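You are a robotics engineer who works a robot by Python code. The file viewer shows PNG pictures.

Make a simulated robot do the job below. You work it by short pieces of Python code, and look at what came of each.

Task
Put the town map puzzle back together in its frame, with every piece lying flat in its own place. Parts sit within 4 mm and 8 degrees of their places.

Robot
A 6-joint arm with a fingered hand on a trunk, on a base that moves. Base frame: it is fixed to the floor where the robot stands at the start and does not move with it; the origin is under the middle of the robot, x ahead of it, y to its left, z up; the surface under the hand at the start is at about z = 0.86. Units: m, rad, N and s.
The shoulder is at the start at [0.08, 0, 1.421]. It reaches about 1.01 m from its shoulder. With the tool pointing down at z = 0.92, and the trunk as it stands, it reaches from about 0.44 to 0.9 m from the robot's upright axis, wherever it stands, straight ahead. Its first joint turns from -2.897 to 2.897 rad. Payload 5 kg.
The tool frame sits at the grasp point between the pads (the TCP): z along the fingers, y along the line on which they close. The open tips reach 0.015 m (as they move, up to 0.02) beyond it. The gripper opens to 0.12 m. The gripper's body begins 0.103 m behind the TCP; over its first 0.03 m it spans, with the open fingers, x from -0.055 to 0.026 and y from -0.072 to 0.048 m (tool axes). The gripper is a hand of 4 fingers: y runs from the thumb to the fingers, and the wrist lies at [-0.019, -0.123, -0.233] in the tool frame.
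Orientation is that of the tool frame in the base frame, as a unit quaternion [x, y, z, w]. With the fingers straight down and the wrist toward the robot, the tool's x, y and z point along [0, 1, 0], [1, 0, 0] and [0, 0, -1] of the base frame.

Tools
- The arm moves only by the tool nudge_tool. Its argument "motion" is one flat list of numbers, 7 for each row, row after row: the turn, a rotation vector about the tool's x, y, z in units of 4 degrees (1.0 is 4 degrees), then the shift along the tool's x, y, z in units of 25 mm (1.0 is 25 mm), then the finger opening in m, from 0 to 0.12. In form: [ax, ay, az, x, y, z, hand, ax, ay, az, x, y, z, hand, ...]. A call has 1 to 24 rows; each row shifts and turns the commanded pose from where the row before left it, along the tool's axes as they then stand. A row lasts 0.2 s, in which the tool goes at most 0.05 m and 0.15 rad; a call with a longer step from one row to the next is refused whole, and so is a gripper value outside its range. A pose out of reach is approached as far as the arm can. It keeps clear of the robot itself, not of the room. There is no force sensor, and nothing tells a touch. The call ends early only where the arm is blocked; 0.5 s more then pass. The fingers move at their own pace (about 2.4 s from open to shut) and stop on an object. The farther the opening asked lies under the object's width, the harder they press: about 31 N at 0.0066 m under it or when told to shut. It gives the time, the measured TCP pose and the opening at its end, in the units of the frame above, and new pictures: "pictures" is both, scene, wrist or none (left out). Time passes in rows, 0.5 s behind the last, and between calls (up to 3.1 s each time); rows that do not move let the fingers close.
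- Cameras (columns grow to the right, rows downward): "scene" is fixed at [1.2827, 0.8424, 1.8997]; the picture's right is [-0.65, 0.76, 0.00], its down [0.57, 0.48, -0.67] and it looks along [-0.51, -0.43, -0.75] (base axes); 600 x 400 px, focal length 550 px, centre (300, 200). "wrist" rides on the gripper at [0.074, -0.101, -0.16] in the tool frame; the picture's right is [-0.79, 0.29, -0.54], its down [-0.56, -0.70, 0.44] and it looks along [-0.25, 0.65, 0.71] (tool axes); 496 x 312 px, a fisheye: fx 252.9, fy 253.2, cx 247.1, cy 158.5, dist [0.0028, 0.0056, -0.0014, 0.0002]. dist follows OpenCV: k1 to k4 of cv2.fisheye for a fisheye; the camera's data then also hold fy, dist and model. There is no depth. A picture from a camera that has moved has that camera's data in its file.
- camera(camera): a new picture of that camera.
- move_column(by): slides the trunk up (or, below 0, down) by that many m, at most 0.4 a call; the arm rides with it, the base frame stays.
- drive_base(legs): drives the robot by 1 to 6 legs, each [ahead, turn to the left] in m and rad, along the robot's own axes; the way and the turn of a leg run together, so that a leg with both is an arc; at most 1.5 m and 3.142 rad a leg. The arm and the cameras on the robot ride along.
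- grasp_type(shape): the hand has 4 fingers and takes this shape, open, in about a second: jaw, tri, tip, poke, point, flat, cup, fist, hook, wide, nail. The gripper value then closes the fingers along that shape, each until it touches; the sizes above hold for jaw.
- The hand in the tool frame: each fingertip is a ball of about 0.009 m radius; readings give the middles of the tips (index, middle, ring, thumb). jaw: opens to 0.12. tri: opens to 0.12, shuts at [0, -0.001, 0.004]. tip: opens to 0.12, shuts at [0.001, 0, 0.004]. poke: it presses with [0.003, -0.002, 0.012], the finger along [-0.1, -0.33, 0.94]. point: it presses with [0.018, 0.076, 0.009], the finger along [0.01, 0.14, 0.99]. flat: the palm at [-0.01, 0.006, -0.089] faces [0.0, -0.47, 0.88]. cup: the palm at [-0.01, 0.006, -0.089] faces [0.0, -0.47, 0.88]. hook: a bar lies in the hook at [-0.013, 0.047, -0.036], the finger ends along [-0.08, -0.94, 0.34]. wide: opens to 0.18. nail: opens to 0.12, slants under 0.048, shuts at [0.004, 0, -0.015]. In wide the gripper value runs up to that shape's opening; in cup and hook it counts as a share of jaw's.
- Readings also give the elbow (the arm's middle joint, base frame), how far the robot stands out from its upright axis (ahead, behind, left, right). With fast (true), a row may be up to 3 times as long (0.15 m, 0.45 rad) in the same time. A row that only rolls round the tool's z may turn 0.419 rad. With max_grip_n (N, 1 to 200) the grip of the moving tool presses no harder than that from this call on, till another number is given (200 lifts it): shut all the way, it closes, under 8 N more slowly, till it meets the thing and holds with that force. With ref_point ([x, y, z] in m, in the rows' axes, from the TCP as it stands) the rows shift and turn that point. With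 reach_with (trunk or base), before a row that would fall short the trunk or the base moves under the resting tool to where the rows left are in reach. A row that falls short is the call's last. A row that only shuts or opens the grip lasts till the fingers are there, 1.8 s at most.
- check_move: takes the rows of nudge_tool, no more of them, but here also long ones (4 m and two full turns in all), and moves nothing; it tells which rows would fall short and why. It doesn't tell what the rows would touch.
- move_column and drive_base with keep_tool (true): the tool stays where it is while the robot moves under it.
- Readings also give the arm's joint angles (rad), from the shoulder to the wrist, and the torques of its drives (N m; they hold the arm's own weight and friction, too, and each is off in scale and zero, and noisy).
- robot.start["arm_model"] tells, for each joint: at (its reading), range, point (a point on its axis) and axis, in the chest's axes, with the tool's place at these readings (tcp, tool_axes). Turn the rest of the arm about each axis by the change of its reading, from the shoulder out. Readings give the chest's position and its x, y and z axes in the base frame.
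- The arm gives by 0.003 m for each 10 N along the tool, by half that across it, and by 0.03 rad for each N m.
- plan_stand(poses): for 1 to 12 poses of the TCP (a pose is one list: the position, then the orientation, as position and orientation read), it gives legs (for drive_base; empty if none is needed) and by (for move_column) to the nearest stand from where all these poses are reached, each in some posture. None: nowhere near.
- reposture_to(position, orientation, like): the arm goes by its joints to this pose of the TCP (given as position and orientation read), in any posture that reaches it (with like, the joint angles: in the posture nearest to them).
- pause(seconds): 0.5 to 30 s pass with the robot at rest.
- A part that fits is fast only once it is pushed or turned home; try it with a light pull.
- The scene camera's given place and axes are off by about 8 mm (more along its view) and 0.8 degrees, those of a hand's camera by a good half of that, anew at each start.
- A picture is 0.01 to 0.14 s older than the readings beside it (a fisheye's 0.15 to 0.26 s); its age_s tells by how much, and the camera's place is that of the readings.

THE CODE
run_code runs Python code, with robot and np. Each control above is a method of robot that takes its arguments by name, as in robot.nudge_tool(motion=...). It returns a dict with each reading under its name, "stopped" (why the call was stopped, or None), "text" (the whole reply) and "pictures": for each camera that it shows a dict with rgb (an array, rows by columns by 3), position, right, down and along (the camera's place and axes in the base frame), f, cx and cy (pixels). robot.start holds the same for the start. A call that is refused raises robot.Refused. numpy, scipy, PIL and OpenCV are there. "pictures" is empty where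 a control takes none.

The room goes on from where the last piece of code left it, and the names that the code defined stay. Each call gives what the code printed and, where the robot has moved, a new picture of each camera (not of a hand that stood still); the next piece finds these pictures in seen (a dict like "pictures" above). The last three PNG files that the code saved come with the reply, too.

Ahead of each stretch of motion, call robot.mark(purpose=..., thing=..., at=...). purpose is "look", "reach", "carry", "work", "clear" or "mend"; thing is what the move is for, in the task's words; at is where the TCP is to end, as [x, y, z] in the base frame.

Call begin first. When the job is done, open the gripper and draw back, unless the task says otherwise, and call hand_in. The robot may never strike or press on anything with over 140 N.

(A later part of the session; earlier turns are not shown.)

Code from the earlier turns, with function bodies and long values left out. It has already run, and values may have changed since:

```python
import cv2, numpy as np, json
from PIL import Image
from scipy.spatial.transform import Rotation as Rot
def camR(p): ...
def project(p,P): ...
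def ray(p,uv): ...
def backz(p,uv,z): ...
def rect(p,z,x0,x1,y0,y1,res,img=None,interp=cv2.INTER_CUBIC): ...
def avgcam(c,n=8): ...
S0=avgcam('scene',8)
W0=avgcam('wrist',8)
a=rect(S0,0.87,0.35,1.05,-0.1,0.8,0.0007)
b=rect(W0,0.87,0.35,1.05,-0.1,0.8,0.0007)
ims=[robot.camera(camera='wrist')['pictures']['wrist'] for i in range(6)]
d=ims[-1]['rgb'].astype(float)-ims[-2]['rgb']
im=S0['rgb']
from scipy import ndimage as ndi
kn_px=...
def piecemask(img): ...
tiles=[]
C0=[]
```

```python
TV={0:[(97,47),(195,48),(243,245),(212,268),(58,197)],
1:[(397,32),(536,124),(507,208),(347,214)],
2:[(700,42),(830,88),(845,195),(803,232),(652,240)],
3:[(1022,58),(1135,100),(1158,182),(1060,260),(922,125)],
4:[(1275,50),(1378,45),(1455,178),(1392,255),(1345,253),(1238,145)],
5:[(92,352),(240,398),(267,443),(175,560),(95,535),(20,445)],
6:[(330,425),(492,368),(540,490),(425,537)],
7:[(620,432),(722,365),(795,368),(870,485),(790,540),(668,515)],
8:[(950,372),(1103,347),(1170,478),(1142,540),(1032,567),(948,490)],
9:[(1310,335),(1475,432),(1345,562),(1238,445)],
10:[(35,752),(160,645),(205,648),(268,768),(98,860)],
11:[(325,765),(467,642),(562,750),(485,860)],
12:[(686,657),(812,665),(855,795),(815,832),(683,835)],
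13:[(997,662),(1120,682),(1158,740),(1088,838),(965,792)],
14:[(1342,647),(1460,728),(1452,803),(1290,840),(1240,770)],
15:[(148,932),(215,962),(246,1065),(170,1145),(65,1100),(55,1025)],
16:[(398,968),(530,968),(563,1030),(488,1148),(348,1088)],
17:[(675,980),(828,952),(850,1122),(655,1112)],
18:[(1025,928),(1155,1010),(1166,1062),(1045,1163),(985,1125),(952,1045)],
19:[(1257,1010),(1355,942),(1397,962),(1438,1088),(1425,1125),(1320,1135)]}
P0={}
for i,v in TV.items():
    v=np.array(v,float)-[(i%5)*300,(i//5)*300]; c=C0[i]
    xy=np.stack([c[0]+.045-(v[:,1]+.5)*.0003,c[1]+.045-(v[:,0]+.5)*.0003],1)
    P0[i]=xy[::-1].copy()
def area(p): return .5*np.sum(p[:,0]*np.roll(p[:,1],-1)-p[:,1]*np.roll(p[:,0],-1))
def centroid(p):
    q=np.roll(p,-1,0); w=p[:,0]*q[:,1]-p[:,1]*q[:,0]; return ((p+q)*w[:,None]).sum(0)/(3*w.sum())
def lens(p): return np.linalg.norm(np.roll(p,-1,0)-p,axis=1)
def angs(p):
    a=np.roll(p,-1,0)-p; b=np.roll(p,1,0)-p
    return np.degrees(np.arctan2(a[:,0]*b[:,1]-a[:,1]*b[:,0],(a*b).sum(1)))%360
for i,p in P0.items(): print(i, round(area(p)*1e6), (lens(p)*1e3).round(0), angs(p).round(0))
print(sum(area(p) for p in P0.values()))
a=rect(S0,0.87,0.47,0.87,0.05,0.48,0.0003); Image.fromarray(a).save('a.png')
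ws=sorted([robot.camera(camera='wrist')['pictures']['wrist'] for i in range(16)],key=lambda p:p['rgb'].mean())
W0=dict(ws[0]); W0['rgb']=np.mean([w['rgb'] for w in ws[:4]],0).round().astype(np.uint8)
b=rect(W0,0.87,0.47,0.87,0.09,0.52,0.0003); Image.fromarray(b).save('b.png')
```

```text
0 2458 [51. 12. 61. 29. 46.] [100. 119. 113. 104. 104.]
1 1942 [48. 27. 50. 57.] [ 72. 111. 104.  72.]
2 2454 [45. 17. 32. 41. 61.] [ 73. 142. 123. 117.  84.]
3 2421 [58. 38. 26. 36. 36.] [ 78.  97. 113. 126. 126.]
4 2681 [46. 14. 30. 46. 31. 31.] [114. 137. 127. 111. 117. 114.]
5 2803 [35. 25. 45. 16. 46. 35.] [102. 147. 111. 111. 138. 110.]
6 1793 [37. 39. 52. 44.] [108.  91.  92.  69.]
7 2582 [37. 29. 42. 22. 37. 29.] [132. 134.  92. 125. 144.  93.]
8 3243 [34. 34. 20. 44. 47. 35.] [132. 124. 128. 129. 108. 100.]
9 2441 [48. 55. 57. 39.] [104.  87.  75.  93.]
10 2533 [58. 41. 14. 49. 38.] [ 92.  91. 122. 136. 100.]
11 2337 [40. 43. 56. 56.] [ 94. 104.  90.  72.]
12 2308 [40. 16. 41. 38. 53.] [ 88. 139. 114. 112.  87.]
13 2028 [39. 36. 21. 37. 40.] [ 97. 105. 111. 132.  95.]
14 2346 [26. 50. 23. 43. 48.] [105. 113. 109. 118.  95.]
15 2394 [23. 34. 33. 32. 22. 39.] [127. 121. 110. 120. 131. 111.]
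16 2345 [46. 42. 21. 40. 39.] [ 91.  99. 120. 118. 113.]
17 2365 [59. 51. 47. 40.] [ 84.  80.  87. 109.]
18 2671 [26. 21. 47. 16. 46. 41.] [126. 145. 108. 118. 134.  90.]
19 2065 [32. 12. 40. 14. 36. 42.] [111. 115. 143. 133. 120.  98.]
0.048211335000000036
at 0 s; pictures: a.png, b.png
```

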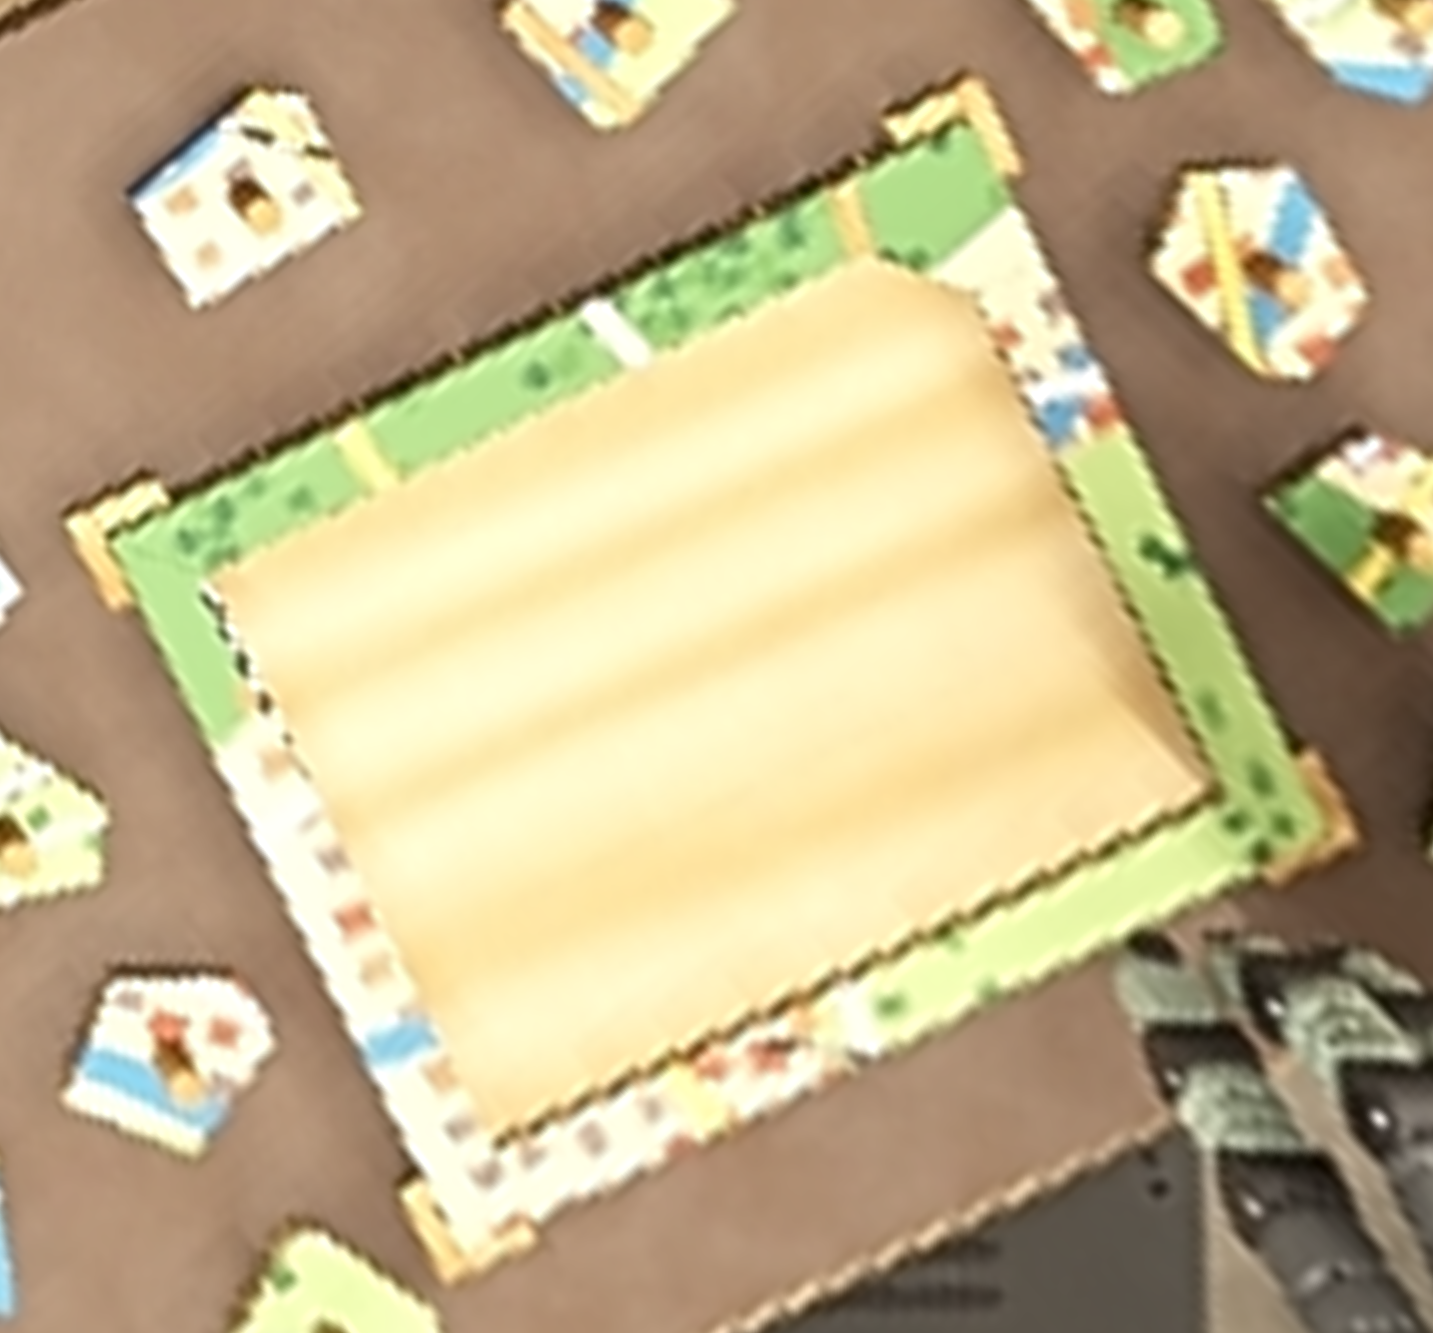

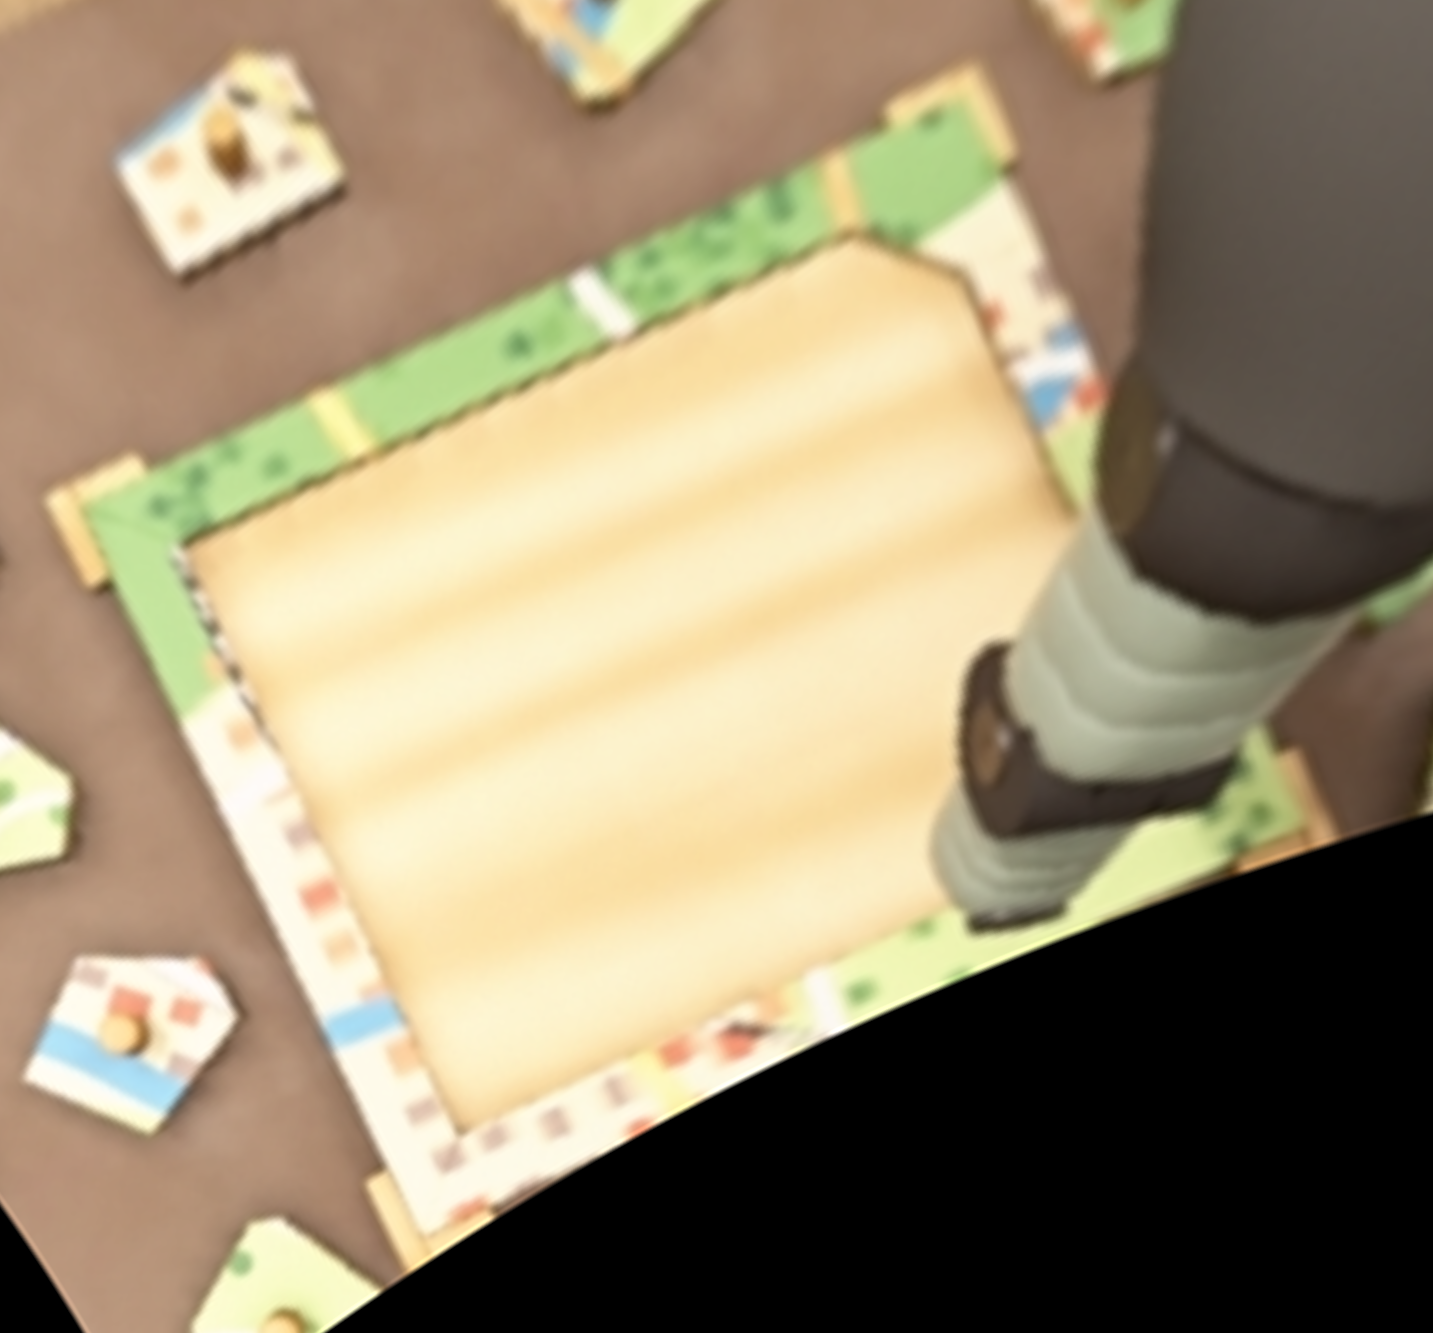

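```python
def px2xy(uv,x1,y1,res): uv=np.array(uv,float); return np.stack([x1-(uv[...,1]+.5)*res,y1-(uv[...,0]+.5)*res],-1)
Fs=px2xy([(497,1150),(1222,795),(978,295),(875,258),(215,582)],.87,.48,.0003)
print(lens(Fs),angs(Fs),area(Fs))
def R2(a): return np.array([[np.cos(a),-np.sin(a)],[np.sin(a),np.cos(a)]])
def sample(p,xy,z):
    uv=project(p,np.c_[xy,np.full(len(xy),z)]); 
    return np.stack([ndi.map_coordinates(p['rgb'][...,k].astype(float),[uv[:,1],uv[:,0]],order=1) for k in range(3)],1)
def chrom(c): return c/c.sum(1,keepdims=True)*3
def inset(p,d):
    e=np.roll(p,-1,0)-p; e/=np.linalg.norm(e,axis=1,keepdims=True); n=np.c_[-e[:,1],e[:,0]]
    d=np.broadcast_to(d,len(p)); c=(n*p).sum(1)+d
    return np.array([np.linalg.solve(np.array([n[i-1],n[i]]),[c[i-1],c[i]]) for i in range(len(p))])
def perim(p,off,step=.002):
    pts=[];ins=[];nn=[]
    for a,b in zip(p,np.roll(p,-1,0)):
        L=np.linalg.norm(b-a); e=(b-a)/L; n=np.array([-e[1],e[0]]); k=max(1,int(round(L/step)))
        for t in (np.arange(k)+.5)/k: pts.append(a+t*(b-a)); ins.append(a+t*(b-a)+n*off); nn.append(n)
    return np.array(pts),np.array(ins),np.array(nn)
from scipy.spatial import cKDTree
Q={i:inset(p,0.0006) for i,p in P0.items()}
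PP={}
for i,p in Q.items():
    pts,ins,nn=perim(p,.0025); PP[i]=(pts,chrom(sample(S0,ins,.87)),nn)
fp,fi,fn=perim(Fs,-.003); FP=(fp,chrom(sample(S0,fi,.87)),-fn)
def inside_depth(poly,pts):
    e=np.roll(poly,-1,0)-poly; e/=np.linalg.norm(e,axis=1,keepdims=True); n=np.c_[-e[:,1],e[:,0]]
    return (pts@n.T-(n*poly).sum(1)).min(1)
def fit2(a,b,w=None):
    w=np.ones(len(a)) if w is None else np.asarray(w,float); ca=(a*w[:,None]).sum(0)/w.sum(); cb=(b*w[:,None]).sum(0)/w.sum()
    A=a-ca;B=b-cb; th=np.arctan2((w*(A[:,0]*B[:,1]-A[:,1]*B[:,0])).sum(),(w*(A*B).sum(1)).sum()); return th,cb-R2(th)@ca
def cands(placed):
    pts=[FP[0]];col=[FP[1]];nn=[FP[2]];polys=[];edges=[]
    for i,(th,t) in placed.items():
        R=R2(th); pts.append(PP[i][0]@R.T+t); col.append(PP[i][1]); nn.append(PP[i][2]@R.T); q=Q[i]@R.T+t; polys.append(q)
    pts=np.vstack(pts);col=np.vstack(col);nn=np.vstack(nn);tr=cKDTree(pts)
    for q in polys:
        for a,b in zip(q,np.roll(q,-1,0)):
            e=(b-a)/np.linalg.norm(b-a); m=((a+b)/2+np.array([e[1],-e[0]])*.007)[None]
            if inside_depth(Fs,m)[0]>0 and all(inside_depth(r,m)[0]<0 for r in polys): edges.append((b,a))
    out=[]
    for i in Q:
        if i in placed: continue
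        q=Q[i]; L=lens(q); A=angs(q); inits=[]
        for k in range(len(q)):
            a,b=q[k],q[(k+1)%len(q)]
            for (c,d) in edges:
                if abs(np.linalg.norm(d-c)-L[k])<.007 and L[k]>.015: inits.append(fit2(np.array([a,b]),np.array([c,d])))
            for j in range(5):
                if abs(angs(Fs)[j]-A[k])<12:
                    e=Fs[(j+1)%5]-Fs[j]; e/=np.linalg.norm(e); inits.append(fit2(np.array([a,b]),np.array([Fs[j],Fs[j]+e*L[k]])))
        for th,t in inits:
            for it in range(4):
                R=R2(th); p=PP[i][0]@R.T+t; n=PP[i][2]@R.T; d,j=tr.query(p); ok=(d<.005)&((n*nn[j]).sum(1)<-.95)
                if ok.sum()<4 or it==3: break
                c=p.mean(0); r=p[ok]-c; N=nn[j[ok]]; J=np.c_[N,(r[:,0]*N[:,1]-r[:,1]*N[:,0])/.03]; e=((pts[j[ok]]-p[ok])*N).sum(1)
                x=np.linalg.solve(J.T@J+np.eye(3)*1.,J.T@e); dth=x[2]/.03; th+=dth; t=R2(dth)@(t-c)+c+x[:2]
            pen=np.clip(-inside_depth(Fs,p)-.002,0,1).sum()+sum(np.clip(inside_depth(r,p)-.002,0,1).sum() for r in polys)
            cd=np.linalg.norm(PP[i][1]-col[j],axis=1)
            sc=(ok*(d<.003)*(1-cd/.2)).sum()-pen*1000
            out.append((sc,i,th,t))
    out.sort(key=lambda o:-o[0]); return out
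placed={}
for n in range(20):
    o=cands(placed); b=o[0]; placed[b[1]]=(b[2],b[3]); print([(x[1],round(x[0],1)) for x in o[:4]])
def render(placed,polys,cam,z,F,res=.00025):
    e=F[1]-F[0]; a=np.arctan2(e[1],e[0]); U,V=np.meshgrid(np.arange(-.025,.265,res),np.arange(.215,-.025,-res))
    XY=np.stack([U,V],-1)@R2(a).T+F[0]
    def get(XY):
        uv=project(cam,np.dstack([XY,np.full(U.shape,z)])).astype(np.float32); return cv2.remap(cam['rgb'],uv[...,0],uv[...,1],cv2.INTER_CUBIC)
    im=get(XY); im[inside_depth(F,XY.reshape(-1,2)).reshape(U.shape)>0]=0
    for i,(th,t) in placed.items():
        L=(XY-t)@R2(th); m=inside_depth(polys[i],L.reshape(-1,2)).reshape(U.shape)>0; im[m]=get(L)[m]
        c=(R2(th)@centroid(polys[i])+t-F[0])@R2(a); cv2.putText(im,str(i),(int((c[0]+.025)/res)-15,int((.215-c[1])/res)+10),0,1,(255,0,255),2)
    return im
Image.fromarray(render(placed,Q,S0,.87,Fs)).save('a.png')
```

```text
[0.24217452 0.16690788 0.03283321 0.22057162 0.19024542] [ 90.31450748  90.07654401 135.77184665 134.09368803  89.74341383] 0.04595534999999999
[(2, np.float64(29.6)), (11, np.float64(28.5)), (14, np.float64(26.7)), (7, np.float64(26.6))]
[(7, np.float64(26.6)), (7, np.float64(26.6)), (9, np.float64(24.3)), (0, np.float64(20.9))]
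[(12, np.float64(29.7)), (13, np.float64(25.7)), (9, np.float64(24.3)), (6, np.float64(23.9))]
[(13, np.float64(26.7)), (9, np.float64(24.3)), (9, np.float64(21.6)), (18, np.float64(20.9))]
[(9, np.float64(24.3)), (9, np.float64(21.6)), (0, np.float64(20.9)), (18, np.float64(20.9))]
[(5, np.float64(20.1)), (19, np.float64(18.9)), (8, np.float64(18.9)), (8, np.float64(18.9))]
[(19, np.float64(18.9)), (8, np.float64(18.9)), (8, np.float64(18.9)), (17, np.float64(18.7))]
[(8, np.float64(31.0)), (8, np.float64(30.9)), (8, np.float64(30.2)), (16, np.float64(29.3))]
[(15, np.float64(22.8)), (15, np.float64(22.8)), (0, np.float64(18.7)), (16, np.float64(18.2))]
[(10, np.float64(25.4)), (10, np.float64(23.2)), (16, np.float64(19.8)), (18, np.float64(19.2))]
[(16, np.float64(19.8)), (14, np.float64(18.9)), (11, np.float64(17.6)), (18, np.float64(16.0))]
[(11, np.float64(17.6)), (18, np.float64(15.1)), (17, np.float64(14.1)), (3, np.float64(13.9))]
[(18, np.float64(15.1)), (17, np.float64(14.1)), (3, np.float64(13.9)), (3, np.float64(13.7))]
[(14, np.float64(14.4)), (0, np.float64(14.2)), (17, np.float64(14.1)), (14, np.float64(12.0))]
[(6, np.float64(10.0)), (17, np.float64(10.0)), (17, np.float64(7.9)), (1, np.float64(3.5))]
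[(1, np.float64(-4.3)), (17, np.float64(-4.5)), (3, np.float64(-5.3)), (3, np.float64(-5.3))]
[(17, np.float64(-4.5)), (3, np.float64(-5.3)), (3, np.float64(-19.6)), (3, np.float64(-26.3))]
[(3, np.float64(-5.3)), (3, np.float64(-19.6)), (4, np.float64(-35.2)), (0, np.float64(-37.0))]
[(0, np.float64(-93.3)), (4, np.float64(-114.5)), (0, np.float64(-126.1)), (0, np.float64(-147.7))]
[(4, np.float64(-114.5)), (4, np.float64(-238.2)), (4, np.float64(-250.2)), (4, np.float64(-307.5))]
at 0 s; pictures: a.png
```

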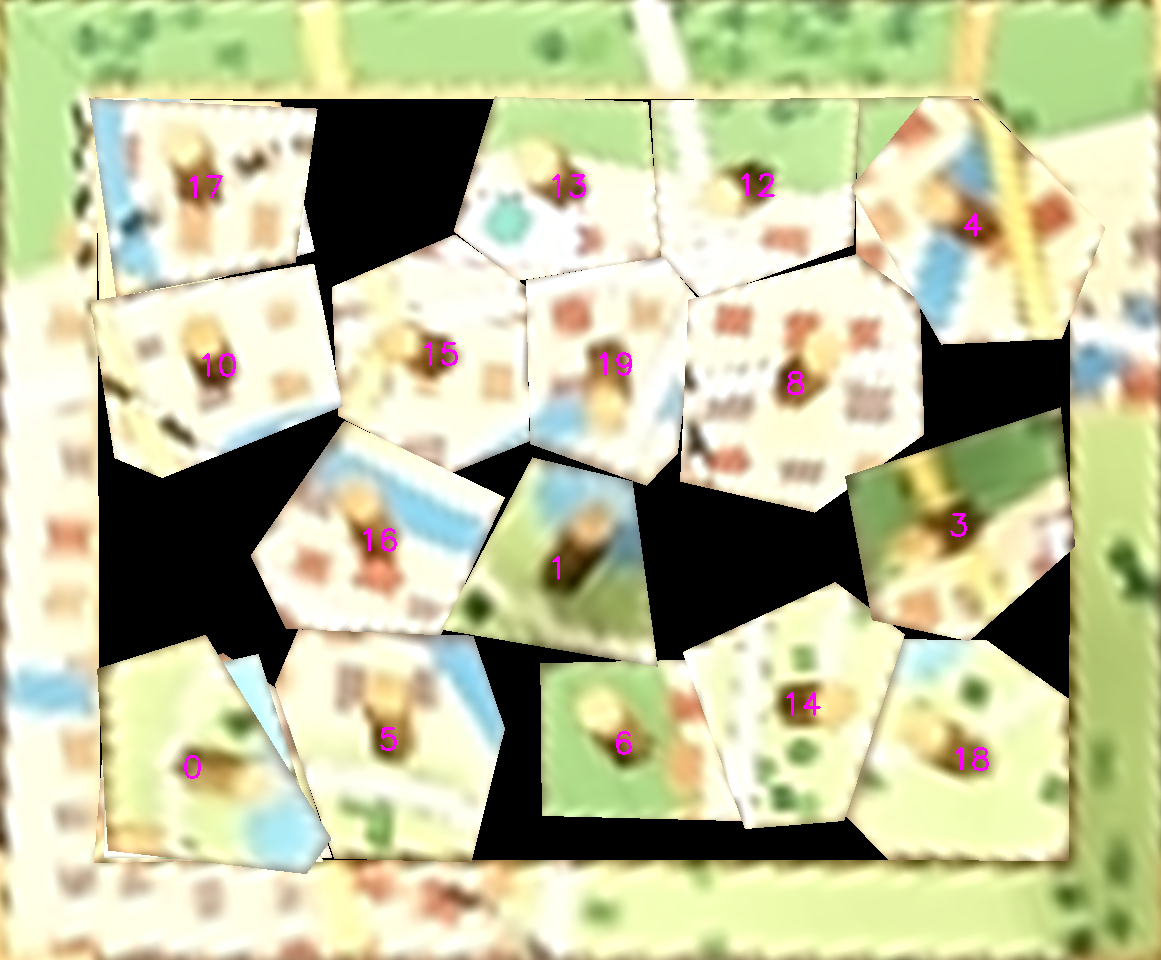

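```python
seed={k:placed[k] for k in (7,12,13)}
def edgefit(i,k,c,d,anchor=0):
    q=Q[i]; a,b=q[k],q[(k+1)%len(q)]; L=np.linalg.norm(b-a); e=(d-c)/np.linalg.norm(d-c)
    return fit2(np.array([a,b]),np.array([c,c+e*L]) if anchor==0 else np.array([d-e*L,d]))
seed[6]=edgefit(6,1,Fs[3],Fs[4],1)
e=(Fs[3]-Fs[4])/np.linalg.norm(Fs[3]-Fs[4])
seed[3]=edgefit(3,0,Fs[3],Fs[4]+e*.040,1)
import time
beam=[(0,seed)]; t0=time.time()
for n in range(15):
    nb=[];keys=set()
    for s,pl in beam:
        for sc,i,th,t in cands(pl)[:12]:
            p2=dict(pl); p2[i]=(th,t); nb.append((s+sc,p2))
    nb.sort(key=lambda x:-x[0]); beam=[]
    for s,pl in nb:
        key=tuple(sorted((i,int(round(np.degrees(th)%360/25)),)+tuple(np.round((R2(th)@Q[i].mean(0)+t)/.02).astype(int)) for i,(th,t) in pl.items()))
        if key in keys: continue
        keys.add(key); beam.append((s,pl))
        if len(beam)>=8: break
    print(n,[round(b[0]) for b in beam],list(beam[0][1])[5:],round(time.time()-t0))
Image.fromarray(render(beam[0][1],Q,S0,.87,Fs)).save('a.png')
```

```text
0 [30, 29, 27, 26, 26, 25, 24, 23] [2] 1
1 [53, 53, 52, 51, 51, 51, 50, 50] [8, 2] 6
2 [83, 80, 77, 77, 77, 76, 76, 76] [8, 17, 10] 14
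3 [111, 111, 110, 109, 109, 108, 107, 107] [2, 9, 16, 19] 20
4 [142, 140, 140, 139, 139, 138, 136, 135] [8, 17, 10, 15, 19] 25
5 [171, 169, 168, 167, 166, 166, 164, 164] [8, 17, 10, 15, 19, 16] 30
6 [200, 195, 193, 192, 191, 191, 191, 191] [8, 17, 10, 15, 19, 16, 9] 34
7 [224, 222, 221, 220, 220, 220, 220, 219] [8, 17, 10, 15, 19, 16, 9, 2] 38
8 [250, 247, 246, 245, 244, 244, 244, 244] [8, 17, 10, 15, 19, 16, 9, 2, 5] 41
9 [273, 272, 271, 271, 270, 270, 270, 269] [8, 17, 10, 15, 19, 16, 9, 2, 14, 1] 44
10 [304, 300, 300, 298, 295, 293, 289, 289] [8, 17, 10, 15, 19, 16, 9, 2, 14, 5, 4] 46
11 [335, 333, 333, 326, 324, 320, 319, 319] [8, 17, 10, 15, 19, 16, 9, 2, 14, 5, 18, 1] 48
12 [368, 360, 360, 359, 353, 351, 349, 349] [8, 17, 10, 15, 19, 16, 9, 2, 14, 5, 18, 1, 4] 50
13 [394, 387, 386, 382, 381, 370, 368, 364] [8, 17, 10, 15, 19, 16, 9, 2, 14, 5, 18, 1, 4, 0] 51
14 [403, 395, 358, 357, 334, 326, 313, 313] [8, 17, 10, 15, 19, 16, 9, 2, 14, 5, 18, 1, 4, 0, 11] 52
at 0 s; pictures: a.png
```

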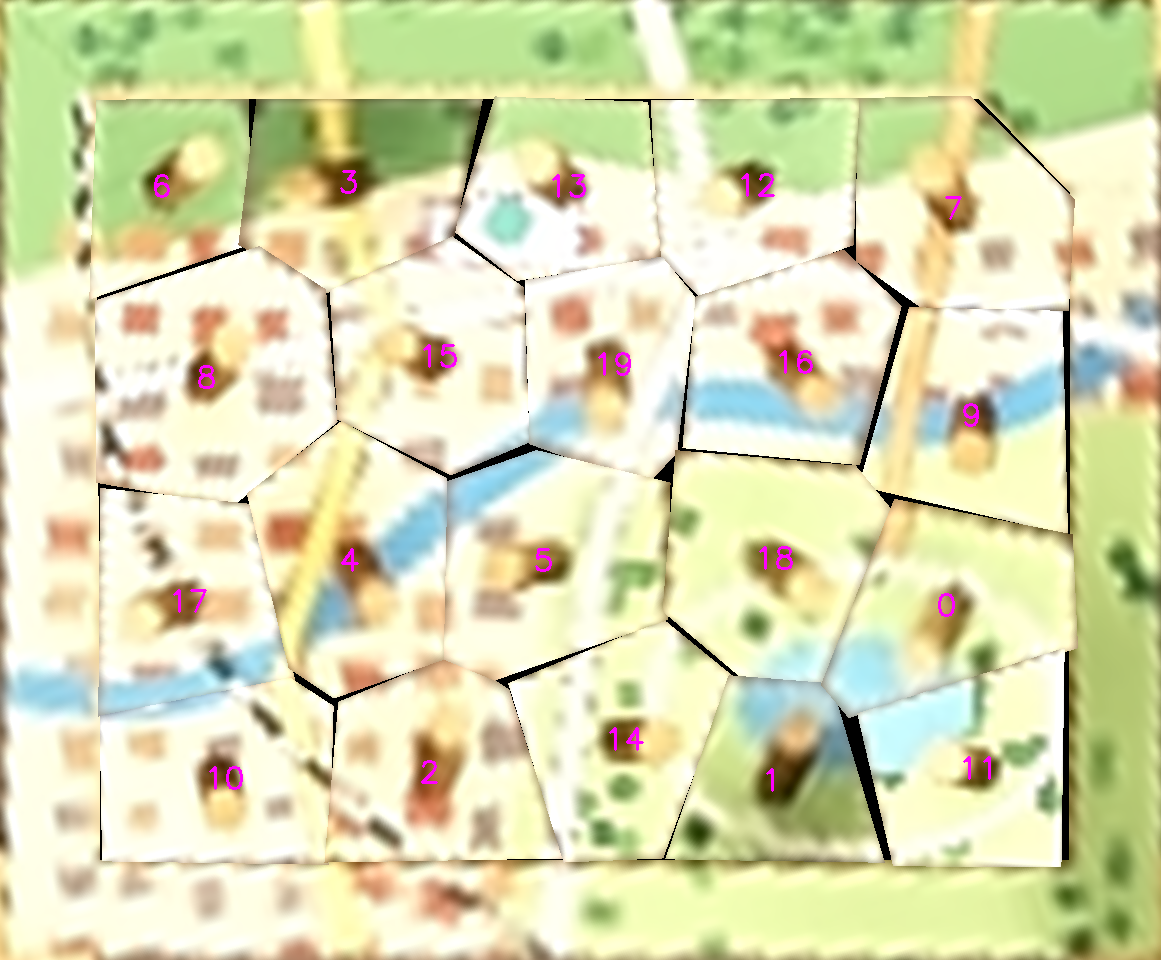

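```python
SOL0=dict(beam[0][1])
from scipy.optimize import least_squares
AM=robot.start['arm_model']; q0=np.array(AM['at']); QR=np.array(AM['range']); AP=np.array(AM['point']); AX=np.array(AM['axis'])
T0R=np.array(AM['tool_axes']).T; T0p=np.array(AM['tcp']); ACT=[0,1,3,4,5,6]
def rodr(v): return cv2.Rodrigues(np.asarray(v,float))[0]
def fk(q,chest=np.array([0.0013,-0.0003,1.4204]),jac=False):
    R=np.eye(3); t=np.zeros(3); ax=[];pt=[]
    for j in ACT:
        a=AX[j]/np.linalg.norm(AX[j]); ax.append(R@a); pt.append(R@AP[j]+t+chest)
        Rj=rodr(a*(q[j]-q0[j])); t=R@(AP[j]-Rj@AP[j])+t; R=R@Rj
    p=R@T0p+t+chest; Rt=R@T0R
    if jac: return p,Rt,np.array([np.r_[np.cross(a,p-c),a] for a,c in zip(ax,pt)]).T,pt
    return p,Rt
def Ryaw(y): # yaw 0: tool y along base x
    return rodr([0,0,y])@np.array([[0,1,0],[1,0,0],[0,0,-1.]]).T
def ik(p,R,q,chest=np.array([0.0013,-0.0003,1.4204]),n=30):
    q=q.copy()
    for _ in range(n):
        pp,RR,J,_p=fk(q,chest,True); e=np.r_[p-pp,Rot.from_matrix(R@RR.T).as_rotvec()]
        if np.linalg.norm(e)<1e-4: return q,True
        dq=np.linalg.solve(J.T@J+1e-5*np.eye(6),J.T@e); dq*=min(1,.3/np.abs(dq).max()); q[ACT]+=dq
    return q,False
def margin(q): return np.min(np.minimum(q-QR[:,0],QR[:,1]-q)[ACT])
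def yawrange(p,chest=np.array([0.0013,-0.0003,1.4204]),m=.05):
    qs,ok=ik(p,Ryaw(0),q0,chest); out=[]
    for sg in (-1,1):
        q=qs.copy(); last=None
        for d in range(0,300,5):
            q,ok=ik(p,Ryaw(sg*np.radians(d)),q,chest)
            if not ok or margin(q)<m: break
            last=sg*d
        out.append((last,int(ACT[np.argmin(np.minimum(q-QR[:,0],QR[:,1]-q)[ACT])]) if ok else 'reach'))
    return out
off=np.array([.008,.043])
for i in range(20):
    c=centroid(Q[i]); th,t=SOL0[i]; g=R2(th)@c+t
    print(i,(c+off).round(3),(g+off).round(3),'turn',round((np.degrees(th)+180)%360-180),yawrange(np.r_[c+off,.89]),yawrange(np.r_[g+off,.89]))
```

```text
0 [ 0.678 -0.008] [0.683 0.211] turn -61 [(-110, 5), (120, 'reach')] [(-95, 'reach'), (115, 'reach')]
1 [0.642 0.066] [0.625 0.231] turn 131 [(-90, 5), (120, 5)] [(-80, 5), (150, 'reach')]
2 [0.773 0.037] [0.589 0.308] turn 131 [(-85, 'reach'), (75, 'reach')] [(-75, 5), (155, 'reach')]
3 [0.72  0.106] [0.713 0.391] turn -109 [(-100, 'reach'), (105, 'reach')] [(-35, 'reach'), (80, 'reach')]
4 [0.798 0.145] [0.628 0.35 ] turn -5 [(-60, 'reach'), (65, 'reach')] [(-80, 'reach'), (125, 'reach')]
5 [0.878 0.106] [0.649 0.306] turn -117 [(-20, 'reach'), (15, 'reach')] [(-85, 'reach'), (120, 'reach')]
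6 [0.875 0.183] [0.691 0.433] turn 95 [(None, 'reach'), (None, 'reach')] [(-30, 'reach'), (80, 'reach')]
7 [0.966 0.137] [0.773 0.253] turn 173 [(None, 'reach'), (None, 'reach')] [(-50, 'reach'), (70, 'reach')]
8 [0.952 0.222] [0.653 0.402] turn 107 [(None, 'reach'), (None, 'reach')] [(-50, 'reach'), (105, 'reach')]
9 [0.873 0.34 ] [0.729 0.226] turn -32 [(None, 'reach'), (None, 'reach')] [(-75, 'reach'), (95, 'reach')]
10 [0.819 0.449] [0.564 0.356] turn -3 [(None, 'reach'), (None, 'reach')] [(-75, 5), (155, 'reach')]
11 [0.775 0.584] [0.649 0.188] turn -106 [(None, 'reach'), (None, 'reach')] [(-90, 5), (140, 'reach')]
12 [0.677 0.632] [0.756 0.302] turn -62 [(None, 'reach'), (None, 'reach')] [(-45, 'reach'), (75, 'reach')]
13 [0.698 0.546] [0.735 0.344] turn -135 [(None, 'reach'), (None, 'reach')] [(-40, 'reach'), (80, 'reach')]
14 [0.628 0.522] [0.617 0.27 ] turn 83 [(-15, 'reach'), (85, 'reach')] [(-85, 5), (145, 'reach')]
15 [0.591 0.589] [0.683 0.354] turn -107 [(0, 'reach'), (80, 'reach')] [(-55, 'reach'), (100, 'reach')]
16 [0.561 0.471] [0.72  0.274] turn 44 [(-55, 'reach'), (125, 'reach')] [(-65, 'reach'), (95, 'reach')]
17 [0.506 0.546] [0.6   0.383] turn -61 [(-40, 'reach'), (125, 'reach')] [(-75, 'reach'), (130, 'reach')]
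18 [0.476 0.423] [0.674 0.257] turn 53 [(-50, 5), (185, 'reach')] [(-90, 'reach'), (115, 'reach')]
19 [0.427 0.507] [0.7   0.314] turn 1 [(-75, 'reach'), (165, 'reach')] [(-60, 'reach'), (100, 'reach')]
at 0 s; pictures: none, as the robot has not moved
```

```python
rs=np.arange(.25,.92,.02); ys=np.arange(-200,201,10); TAB={}
for h in (1.56,1.49,1.42,1.35,1.28):
    ch=np.array([-0.0799,0.0002,h]); M=np.full((len(rs),len(ys)),-1.); E=np.full(M.shape+(2,),np.nan)
    for a,r in enumerate(rs):
        mm=[]
        for z in (.885,.95):
            row=np.full(len(ys),-1.)
            p=np.array([r,0,z]); qq=q0.copy(); qq[0]=0; qs,ok=ik(p,Ryaw(0),qq,ch,60)
            if ok:
                for sg in (-1,1):
                    q=qs.copy()
                    for d in range(0,201,10):
                        q,ok=ik(p,Ryaw(sg*np.radians(d)),q,ch)
                        if not ok: break
                        b=(sg*d+200)//10; row[b]=min(margin(q),q[3]-.35,abs(q[5])-.25)
                        if z<.9: el=fk(q,ch,True)[3][2]; E[a,b]=[np.hypot(el[0],el[1]),el[2]]
            mm.append(row)
        M[a]=np.minimum(*mm)
    TAB[h]=(M,E); print('h',h)
    for a in range(0,len(rs),2): print('%.2f'%rs[a],''.join('#' if m>.15 else '+' if m>0 else '.' for m in M[a]), E[a,20].round(2))
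```

```text
h 1.56
0.25 ............+###############++........... [0.2 1.2]
0.29 ...........++###############++........... [0.17 1.19]
0.33 ...........++################+........... [0.13 1.17]
0.37 ...........+#################++.......... [0.09 1.16]
0.41 ..........++#################++.......... [0.05 1.15]
0.45 ..........++##################++......... [0.01 1.15]
0.49 .........++####################+++....... [0.03 1.15]
0.53 .......+++#####################+......... [0.07 1.16]
0.57 ..........###################+........... [0.11 1.17]
0.61 ...........+###############+............. [0.15 1.18]
0.65 .............+############............... [0.2 1.2]
0.69 ...............+#######+................. [0.25 1.23]
0.73 ......................................... [nan nan]
0.77 ......................................... [nan nan]
0.81 ......................................... [nan nan]
0.85 ......................................... [nan nan]
0.89 ......................................... [nan nan]
h 1.49
0.25 .............+###++++++###++............. [0.21 1.14]
0.29 .............+#############+............. [0.17 1.12]
0.33 .............+#############+............. [0.13 1.1 ]
0.37 ............++#############++............ [0.09 1.09]
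0.41 ............++#############++............ [0.05 1.08]
0.45 ............+###############++........... [0.01 1.08]
0.49 ...........++###############+++.......... [0.03 1.08]
0.53 ...........+#################+++......... [0.07 1.09]
0.57 .........+++##################++......... [0.11 1.1 ]
0.61 .........++###################........... [0.15 1.11]
0.65 ...........#################............. [0.19 1.13]
0.69 .............#############............... [0.23 1.15]
0.73 ...............#########................. [0.27 1.18]
0.77 ..................+++.................... [0.33 1.25]
0.81 ......................................... [nan nan]
0.85 ......................................... [nan nan]
0.89 ......................................... [nan nan]
h 1.42
0.25 ...............+........++............... [0.21 1.07]
0.29 ..............++++...+++++............... [0.17 1.05]
0.33 ..............++++++++++#++.............. [0.12 1.03]
0.37 ..............++###++####++.............. [0.08 1.02]
0.41 ..............+###########+.............. [0.04 1.01]
0.45 .............++###########++............. [0.   1.01]
0.49 .............++############++............ [0.04 1.01]
0.53 ............++#############++............ [0.08 1.02]
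0.57 ............++##############++........... [0.12 1.03]
0.61 ...........++################+++......... [0.15 1.04]
0.65 .........+++#################+........... [0.19 1.06]
0.69 ...........+################............. [0.23 1.08]
0.73 .............#############............... [0.27 1.11]
0.77 ...............+########................. [0.31 1.15]
0.81 ......................................... [0.37 1.25]
0.85 ......................................... [nan nan]
0.89 ......................................... [nan nan]
h 1.35
0.25 ......................................... [0.19 0.99]
0.29 ......................................... [0.14 0.97]
0.33 .......................+................. [0.09 0.95]
0.37 ................+++++++++................ [0.05 0.94]
0.41 ................+++++++++................ [0.01 0.94]
0.45 ...............+++#####+++............... [0.03 0.94]
0.49 ...............++#######+++.............. [0.07 0.95]
0.53 ..............++#########++.............. [0.11 0.96]
0.57 .............+++##########++............. [0.14 0.97]
0.61 .............++############+++........... [0.17 0.98]
0.65 ...........+++###############++.......... [0.21 1.  ]
0.69 ..........++#################............ [0.24 1.02]
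0.73 ............###############.............. [0.27 1.05]
0.77 ..............###########................ [0.31 1.08]
0.81 ................+######.................. [0.35 1.13]
0.85 ......................................... [nan nan]
0.89 ......................................... [nan nan]
h 1.28
0.25 ......................................... [0.13 0.89]
0.29 ......................................... [0.08 0.88]
0.33 ......................................... [0.03 0.87]
0.37 ......................................... [0.01 0.87]
0.41 ......................................... [0.05 0.87]
0.45 ......................................... [0.08 0.88]
0.49 ..................+++++.................. [0.11 0.89]
0.53 .................++++++++................ [0.15 0.9 ]
0.57 ...............+++++++++++............... [0.18 0.91]
0.61 ..............+++#######++++............. [0.2  0.93]
0.65 .............+++##########+++............ [0.23 0.94]
0.69 ............++##############++........... [0.26 0.97]
0.73 ...........+################............. [0.29 0.99]
0.77 .............#############............... [0.32 1.02]
0.81 ...............#########................. [0.35 1.07]
0.85 ..................+++.................... [0.39 1.15]
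0.89 ......................................... [nan nan]
at 0 s; pictures: none, as the robot has not moved
```

```python
from scipy.interpolate import RegularGridInterpolator as RGI
PK=np.array([centroid(Q[i])+off for i in range(20)]); PLc=np.array([R2(SOL0[i][0])@centroid(Q[i])+SOL0[i][1]+off for i in range(20)])
TH=np.array([(np.degrees(SOL0[i][0])+180)%360-180 for i in range(20)])
def standscore(h,s):
    f=RGI((rs,ys),TAB[h][0],bounds_error=False,fill_value=-1); out=[]
    psi=np.arange(-180,181,5.)
    for i in range(20):
        a=PK[i]-s;b=PLc[i]-s; best=-1
        for k in (-360,0,360):
            m1=f(np.c_[np.full(len(psi),np.hypot(*a)),psi-np.degrees(np.arctan2(a[1],a[0]))])
            m2=f(np.c_[np.full(len(psi),np.hypot(*b)),psi+TH[i]+k-np.degrees(np.arctan2(b[1],b[0]))])
            best=max(best,np.minimum(m1,m2).max())
        out.append(best)
    return np.array(out)
nrm=np.array([np.cos(.455),np.sin(.455)]); lat=np.array([-nrm[1],nrm[0]])
print('frame centre',PLc.mean(0)@nrm,PLc.mean(0)@lat)
for h in (1.56,1.49,1.42):
    for d in (.15,.2,.25,.3):
        print(h,d,[(l,round(float(sc.min()),2),int(sc.argmin()),int((sc<.05).sum())) for l in (-.15,-.1,-.05,0,.05) for sc in [standscore(h,nrm*d+lat*l)]])
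im=S0['rgb']; Image.fromarray(im[60:220,230:440]).resize((1260,960),Image.BICUBIC).save('a.png')
for z in (.15,.25,.35): print(z,backz(S0,np.array([[281,166],[298,149],[322,143],[385,165],[402,191]]),z).round(2).tolist())
print(robot.plan_stand(poses=[[*PK[7],.89,*Rot.from_matrix(Ryaw(np.radians(-70))).as_quat()],[*PLc[7],.89,*Rot.from_matrix(Ryaw(np.radians(103))).as_quat()],[*PK[12],.89,*Rot.from_matrix(Ryaw(np.radians(70))).as_quat()]])['text'])
```

```text
frame centre 0.7385031429068595 -0.018943359235771857
1.56 0.15 [(-0.15, -1.0, 7, 11), (-0.1, -1.0, 7, 10), (-0.05, -1.0, 6, 10), (0, -1.0, 5, 9), (0.05, -1.0, 6, 10)]
1.56 0.2 [(-0.15, -1.0, 7, 8), (-0.1, -1.0, 7, 7), (-0.05, -1.0, 9, 7), (0, -1.0, 8, 8), (0.05, -1.0, 8, 9)]
1.56 0.25 [(-0.15, -1.0, 11, 3), (-0.1, -1.0, 12, 3), (-0.05, -1.0, 7, 3), (0, -1.0, 7, 3), (0.05, -1.0, 7, 4)]
1.56 0.3 [(-0.15, -1.0, 11, 2), (-0.1, 0.14, 11, 0), (-0.05, 0.15, 7, 0), (0, -0.09, 7, 1), (0.05, -0.85, 7, 1)]
1.49 0.15 [(-0.15, -1.0, 7, 7), (-0.1, -1.0, 7, 7), (-0.05, -1.0, 7, 8), (0, -1.0, 7, 8), (0.05, -1.0, 7, 7)]
1.49 0.2 [(-0.15, -1.0, 11, 4), (-0.1, -1.0, 7, 3), (-0.05, -1.0, 7, 4), (0, -1.0, 7, 4), (0.05, -1.0, 8, 3)]
1.49 0.25 [(-0.15, -0.35, 11, 1), (-0.1, 0.05, 11, 0), (-0.05, 0.09, 7, 0), (0, -0.33, 7, 1), (0.05, -0.89, 7, 2)]
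1.49 0.3 [(-0.15, 0.19, 3, 0), (-0.1, 0.18, 7, 0), (-0.05, 0.11, 7, 0), (0, 0.05, 7, 1), (0.05, 0.01, 7, 1)]
1.42 0.15 [(-0.15, -1.0, 7, 5), (-0.1, -1.0, 11, 4), (-0.05, -1.0, 7, 4), (0, -1.0, 7, 4), (0.05, -1.0, 7, 4)]
1.42 0.2 [(-0.15, -0.68, 11, 1), (-0.1, -0.1, 11, 1), (-0.05, -0.13, 7, 1), (0, -0.77, 7, 2), (0.05, -0.97, 7, 2)]
1.42 0.25 [(-0.15, 0.03, 11, 1), (-0.1, 0.09, 3, 0), (-0.05, 0.05, 7, 1), (0, -0.0, 7, 1), (0.05, -0.05, 7, 1)]
1.42 0.3 [(-0.15, 0.03, 3, 2), (-0.1, 0.03, 3, 1), (-0.05, 0.03, 3, 1), (0, 0.04, 3, 2), (0.05, -0.01, 7, 2)]
0.15 [[-0.01, -0.37, 0.15], [-0.14, -0.39, 0.15], [-0.25, -0.33, 0.15], [-0.32, -0.02, 0.15], [-0.24, 0.13, 0.15]]
0.25 [[0.06, -0.3, 0.25], [-0.06, -0.32, 0.25], [-0.16, -0.26, 0.25], [-0.23, 0.03, 0.25], [-0.15, 0.17, 0.25]]
0.35 [[0.14, -0.23, 0.35], [0.02, -0.25, 0.35], [-0.07, -0.19, 0.35], [-0.14, 0.08, 0.35], [-0.06, 0.21, 0.35]]
legs: [[0.225, 0.0]]
by: -0.1
at 0 s; pictures: scene, wrist, a.png
```

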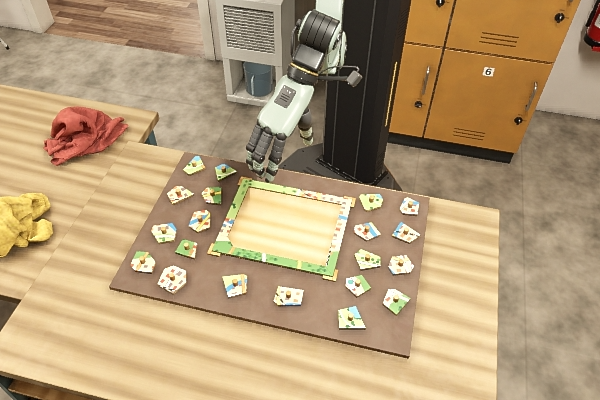

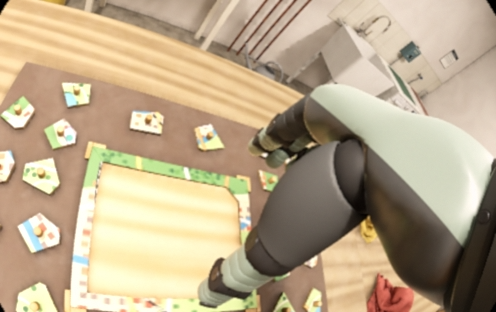

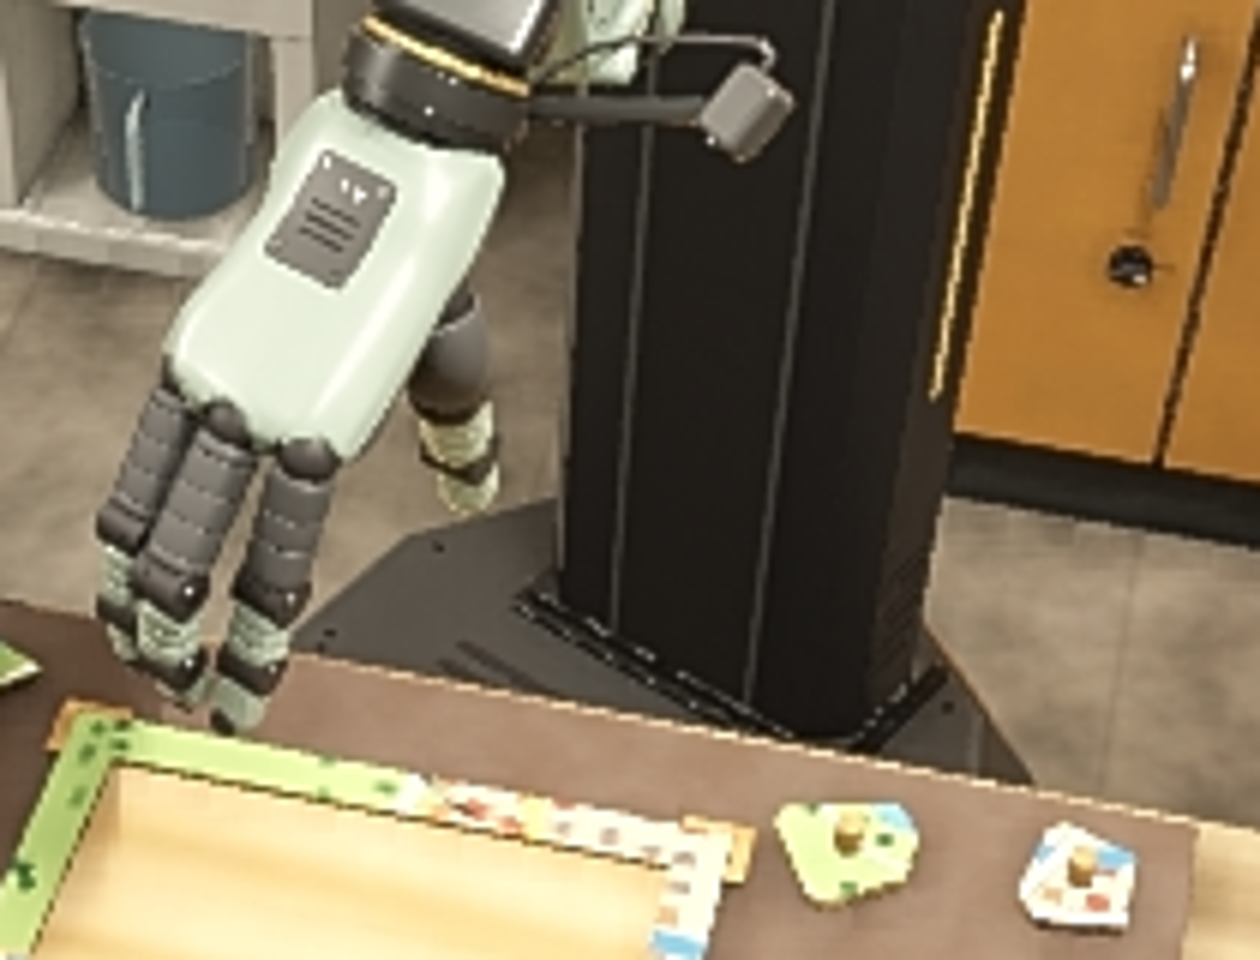

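```python
def corr(p,d):
    q=dict(p); R=camR(p); R2_=rodr(d[:3])@R
    q['right'],q['down'],q['along']=R2_; q['position']=np.asarray(p['position'])+R.T@d[3:6]; return q
# hand-picked pairs from the two top views (z=0.87)
sp=np.vstack([px2xy([(215,582),(497,1150),(875,258),(978,295),(135,197),(197,308),(362,213),(62,1098),(200,1158),(275,1035),(110,540),(970,122)],.87,.48,.0003),
  px2xy([(373,357),(316,405),(386,448),(272,503),(268,580),(1110,596),(1192,497)],1.05,.8,.0007)[:5]])
wp=np.vstack([px2xy([(185,543),(462,1132),(857,233),(967,272),(115,160),(178,273),(345,180),(24,1078),(152,1133),(240,1015),(85,510),(962,97)],.87,.52,.0003),
  px2xy([(307,338),(247,387),(317,432),(196,488),(193,563)],1.05,.8,.0007)])
su=project(S0,np.c_[sp,np.full(len(sp),.87)]); wu=project(W0,np.c_[wp,np.full(len(wp),.87)])
def f(x):
    a=backz(corr(S0,x[:6]),su,x[12]); b=backz(corr(W0,x[6:12]),wu,x[12])
    return np.r_[((a-b)[:,:2]/.001).ravel(),x[:3]/.014,x[3:6]/[.008,.008,.015],x[6:9]/.008,x[9:12]/.005,(x[12]-.87)/.01]
r=least_squares(f,np.r_[np.zeros(12),.87]); x=r.x; print(x.round(4),np.abs(r.fun[:34]).mean())
DS=x[:6].copy(); DW=x[6:12].copy(); ZP=x[12]
Sc=corr(S0,DS)
print('table corners',backz(Sc,np.array([[125,142],[499,210],[430,197],[185,152]]),.855).round(3), backz(Sc,np.array([[125,142],[499,210],[430,197],[185,152]]),.855)[:,:2]@np.c_[nrm,lat])
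def reproj(xy): return backz(Sc,project(S0,np.c_[xy,np.full(len(xy),.87)]),ZP)[:,:2]
P1={i:reproj(P0[i]) for i in P0}; F1=reproj(Fs); print(lens(F1),angs(F1))
def overlay(p,polys,zs,scale=3,crop=None):
    im=cv2.resize(p['rgb'],None,fx=scale,fy=scale,interpolation=cv2.INTER_CUBIC)
    for q,z in zip(polys,zs):
        pts=np.vstack([a+np.linspace(0,1,12)[:,None]*(b-a) for a,b in zip(q,np.roll(q,-1,0))])
        if pts.shape[1]==2: pts=np.c_[pts,np.full(len(pts),z)]
        if (((pts-p['position'])@p['along'])<.02).any(): continue
        uv=(project(p,pts)+.5)*scale-.5; cv2.polylines(im,[np.round(uv*16).astype(np.int32)],True,(255,0,255),1,cv2.LINE_AA,4)
    return im
Image.fromarray(overlay(corr(W0,DW),list(P1.values())+[F1],[ZP]*21)).save('a.png')
```

```text
[ 1.310e-02 -2.120e-02 -7.800e-03  4.900e-03  1.800e-03 -3.800e-03
 -4.200e-03 -3.100e-03  1.500e-03  2.000e-04  1.900e-03  2.900e-03
  8.818e-01] 0.7081342790510249
table corners [[ 0.715 -0.227  0.855]
 [ 0.277  0.683  0.855]
 [ 0.35   0.528  0.855]
 [ 0.636 -0.071  0.855]] [[ 0.54292185 -0.51823473]
 [ 0.5486691   0.49151943]
 [ 0.54613663  0.32012215]
 [ 0.5405862  -0.34315644]]
[0.23618165 0.16188801 0.03173769 0.21556983 0.18513313] [ 89.57238044  90.95516507 135.33977954 133.78986517  90.34280978]
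at 0 s; pictures: a.png
```

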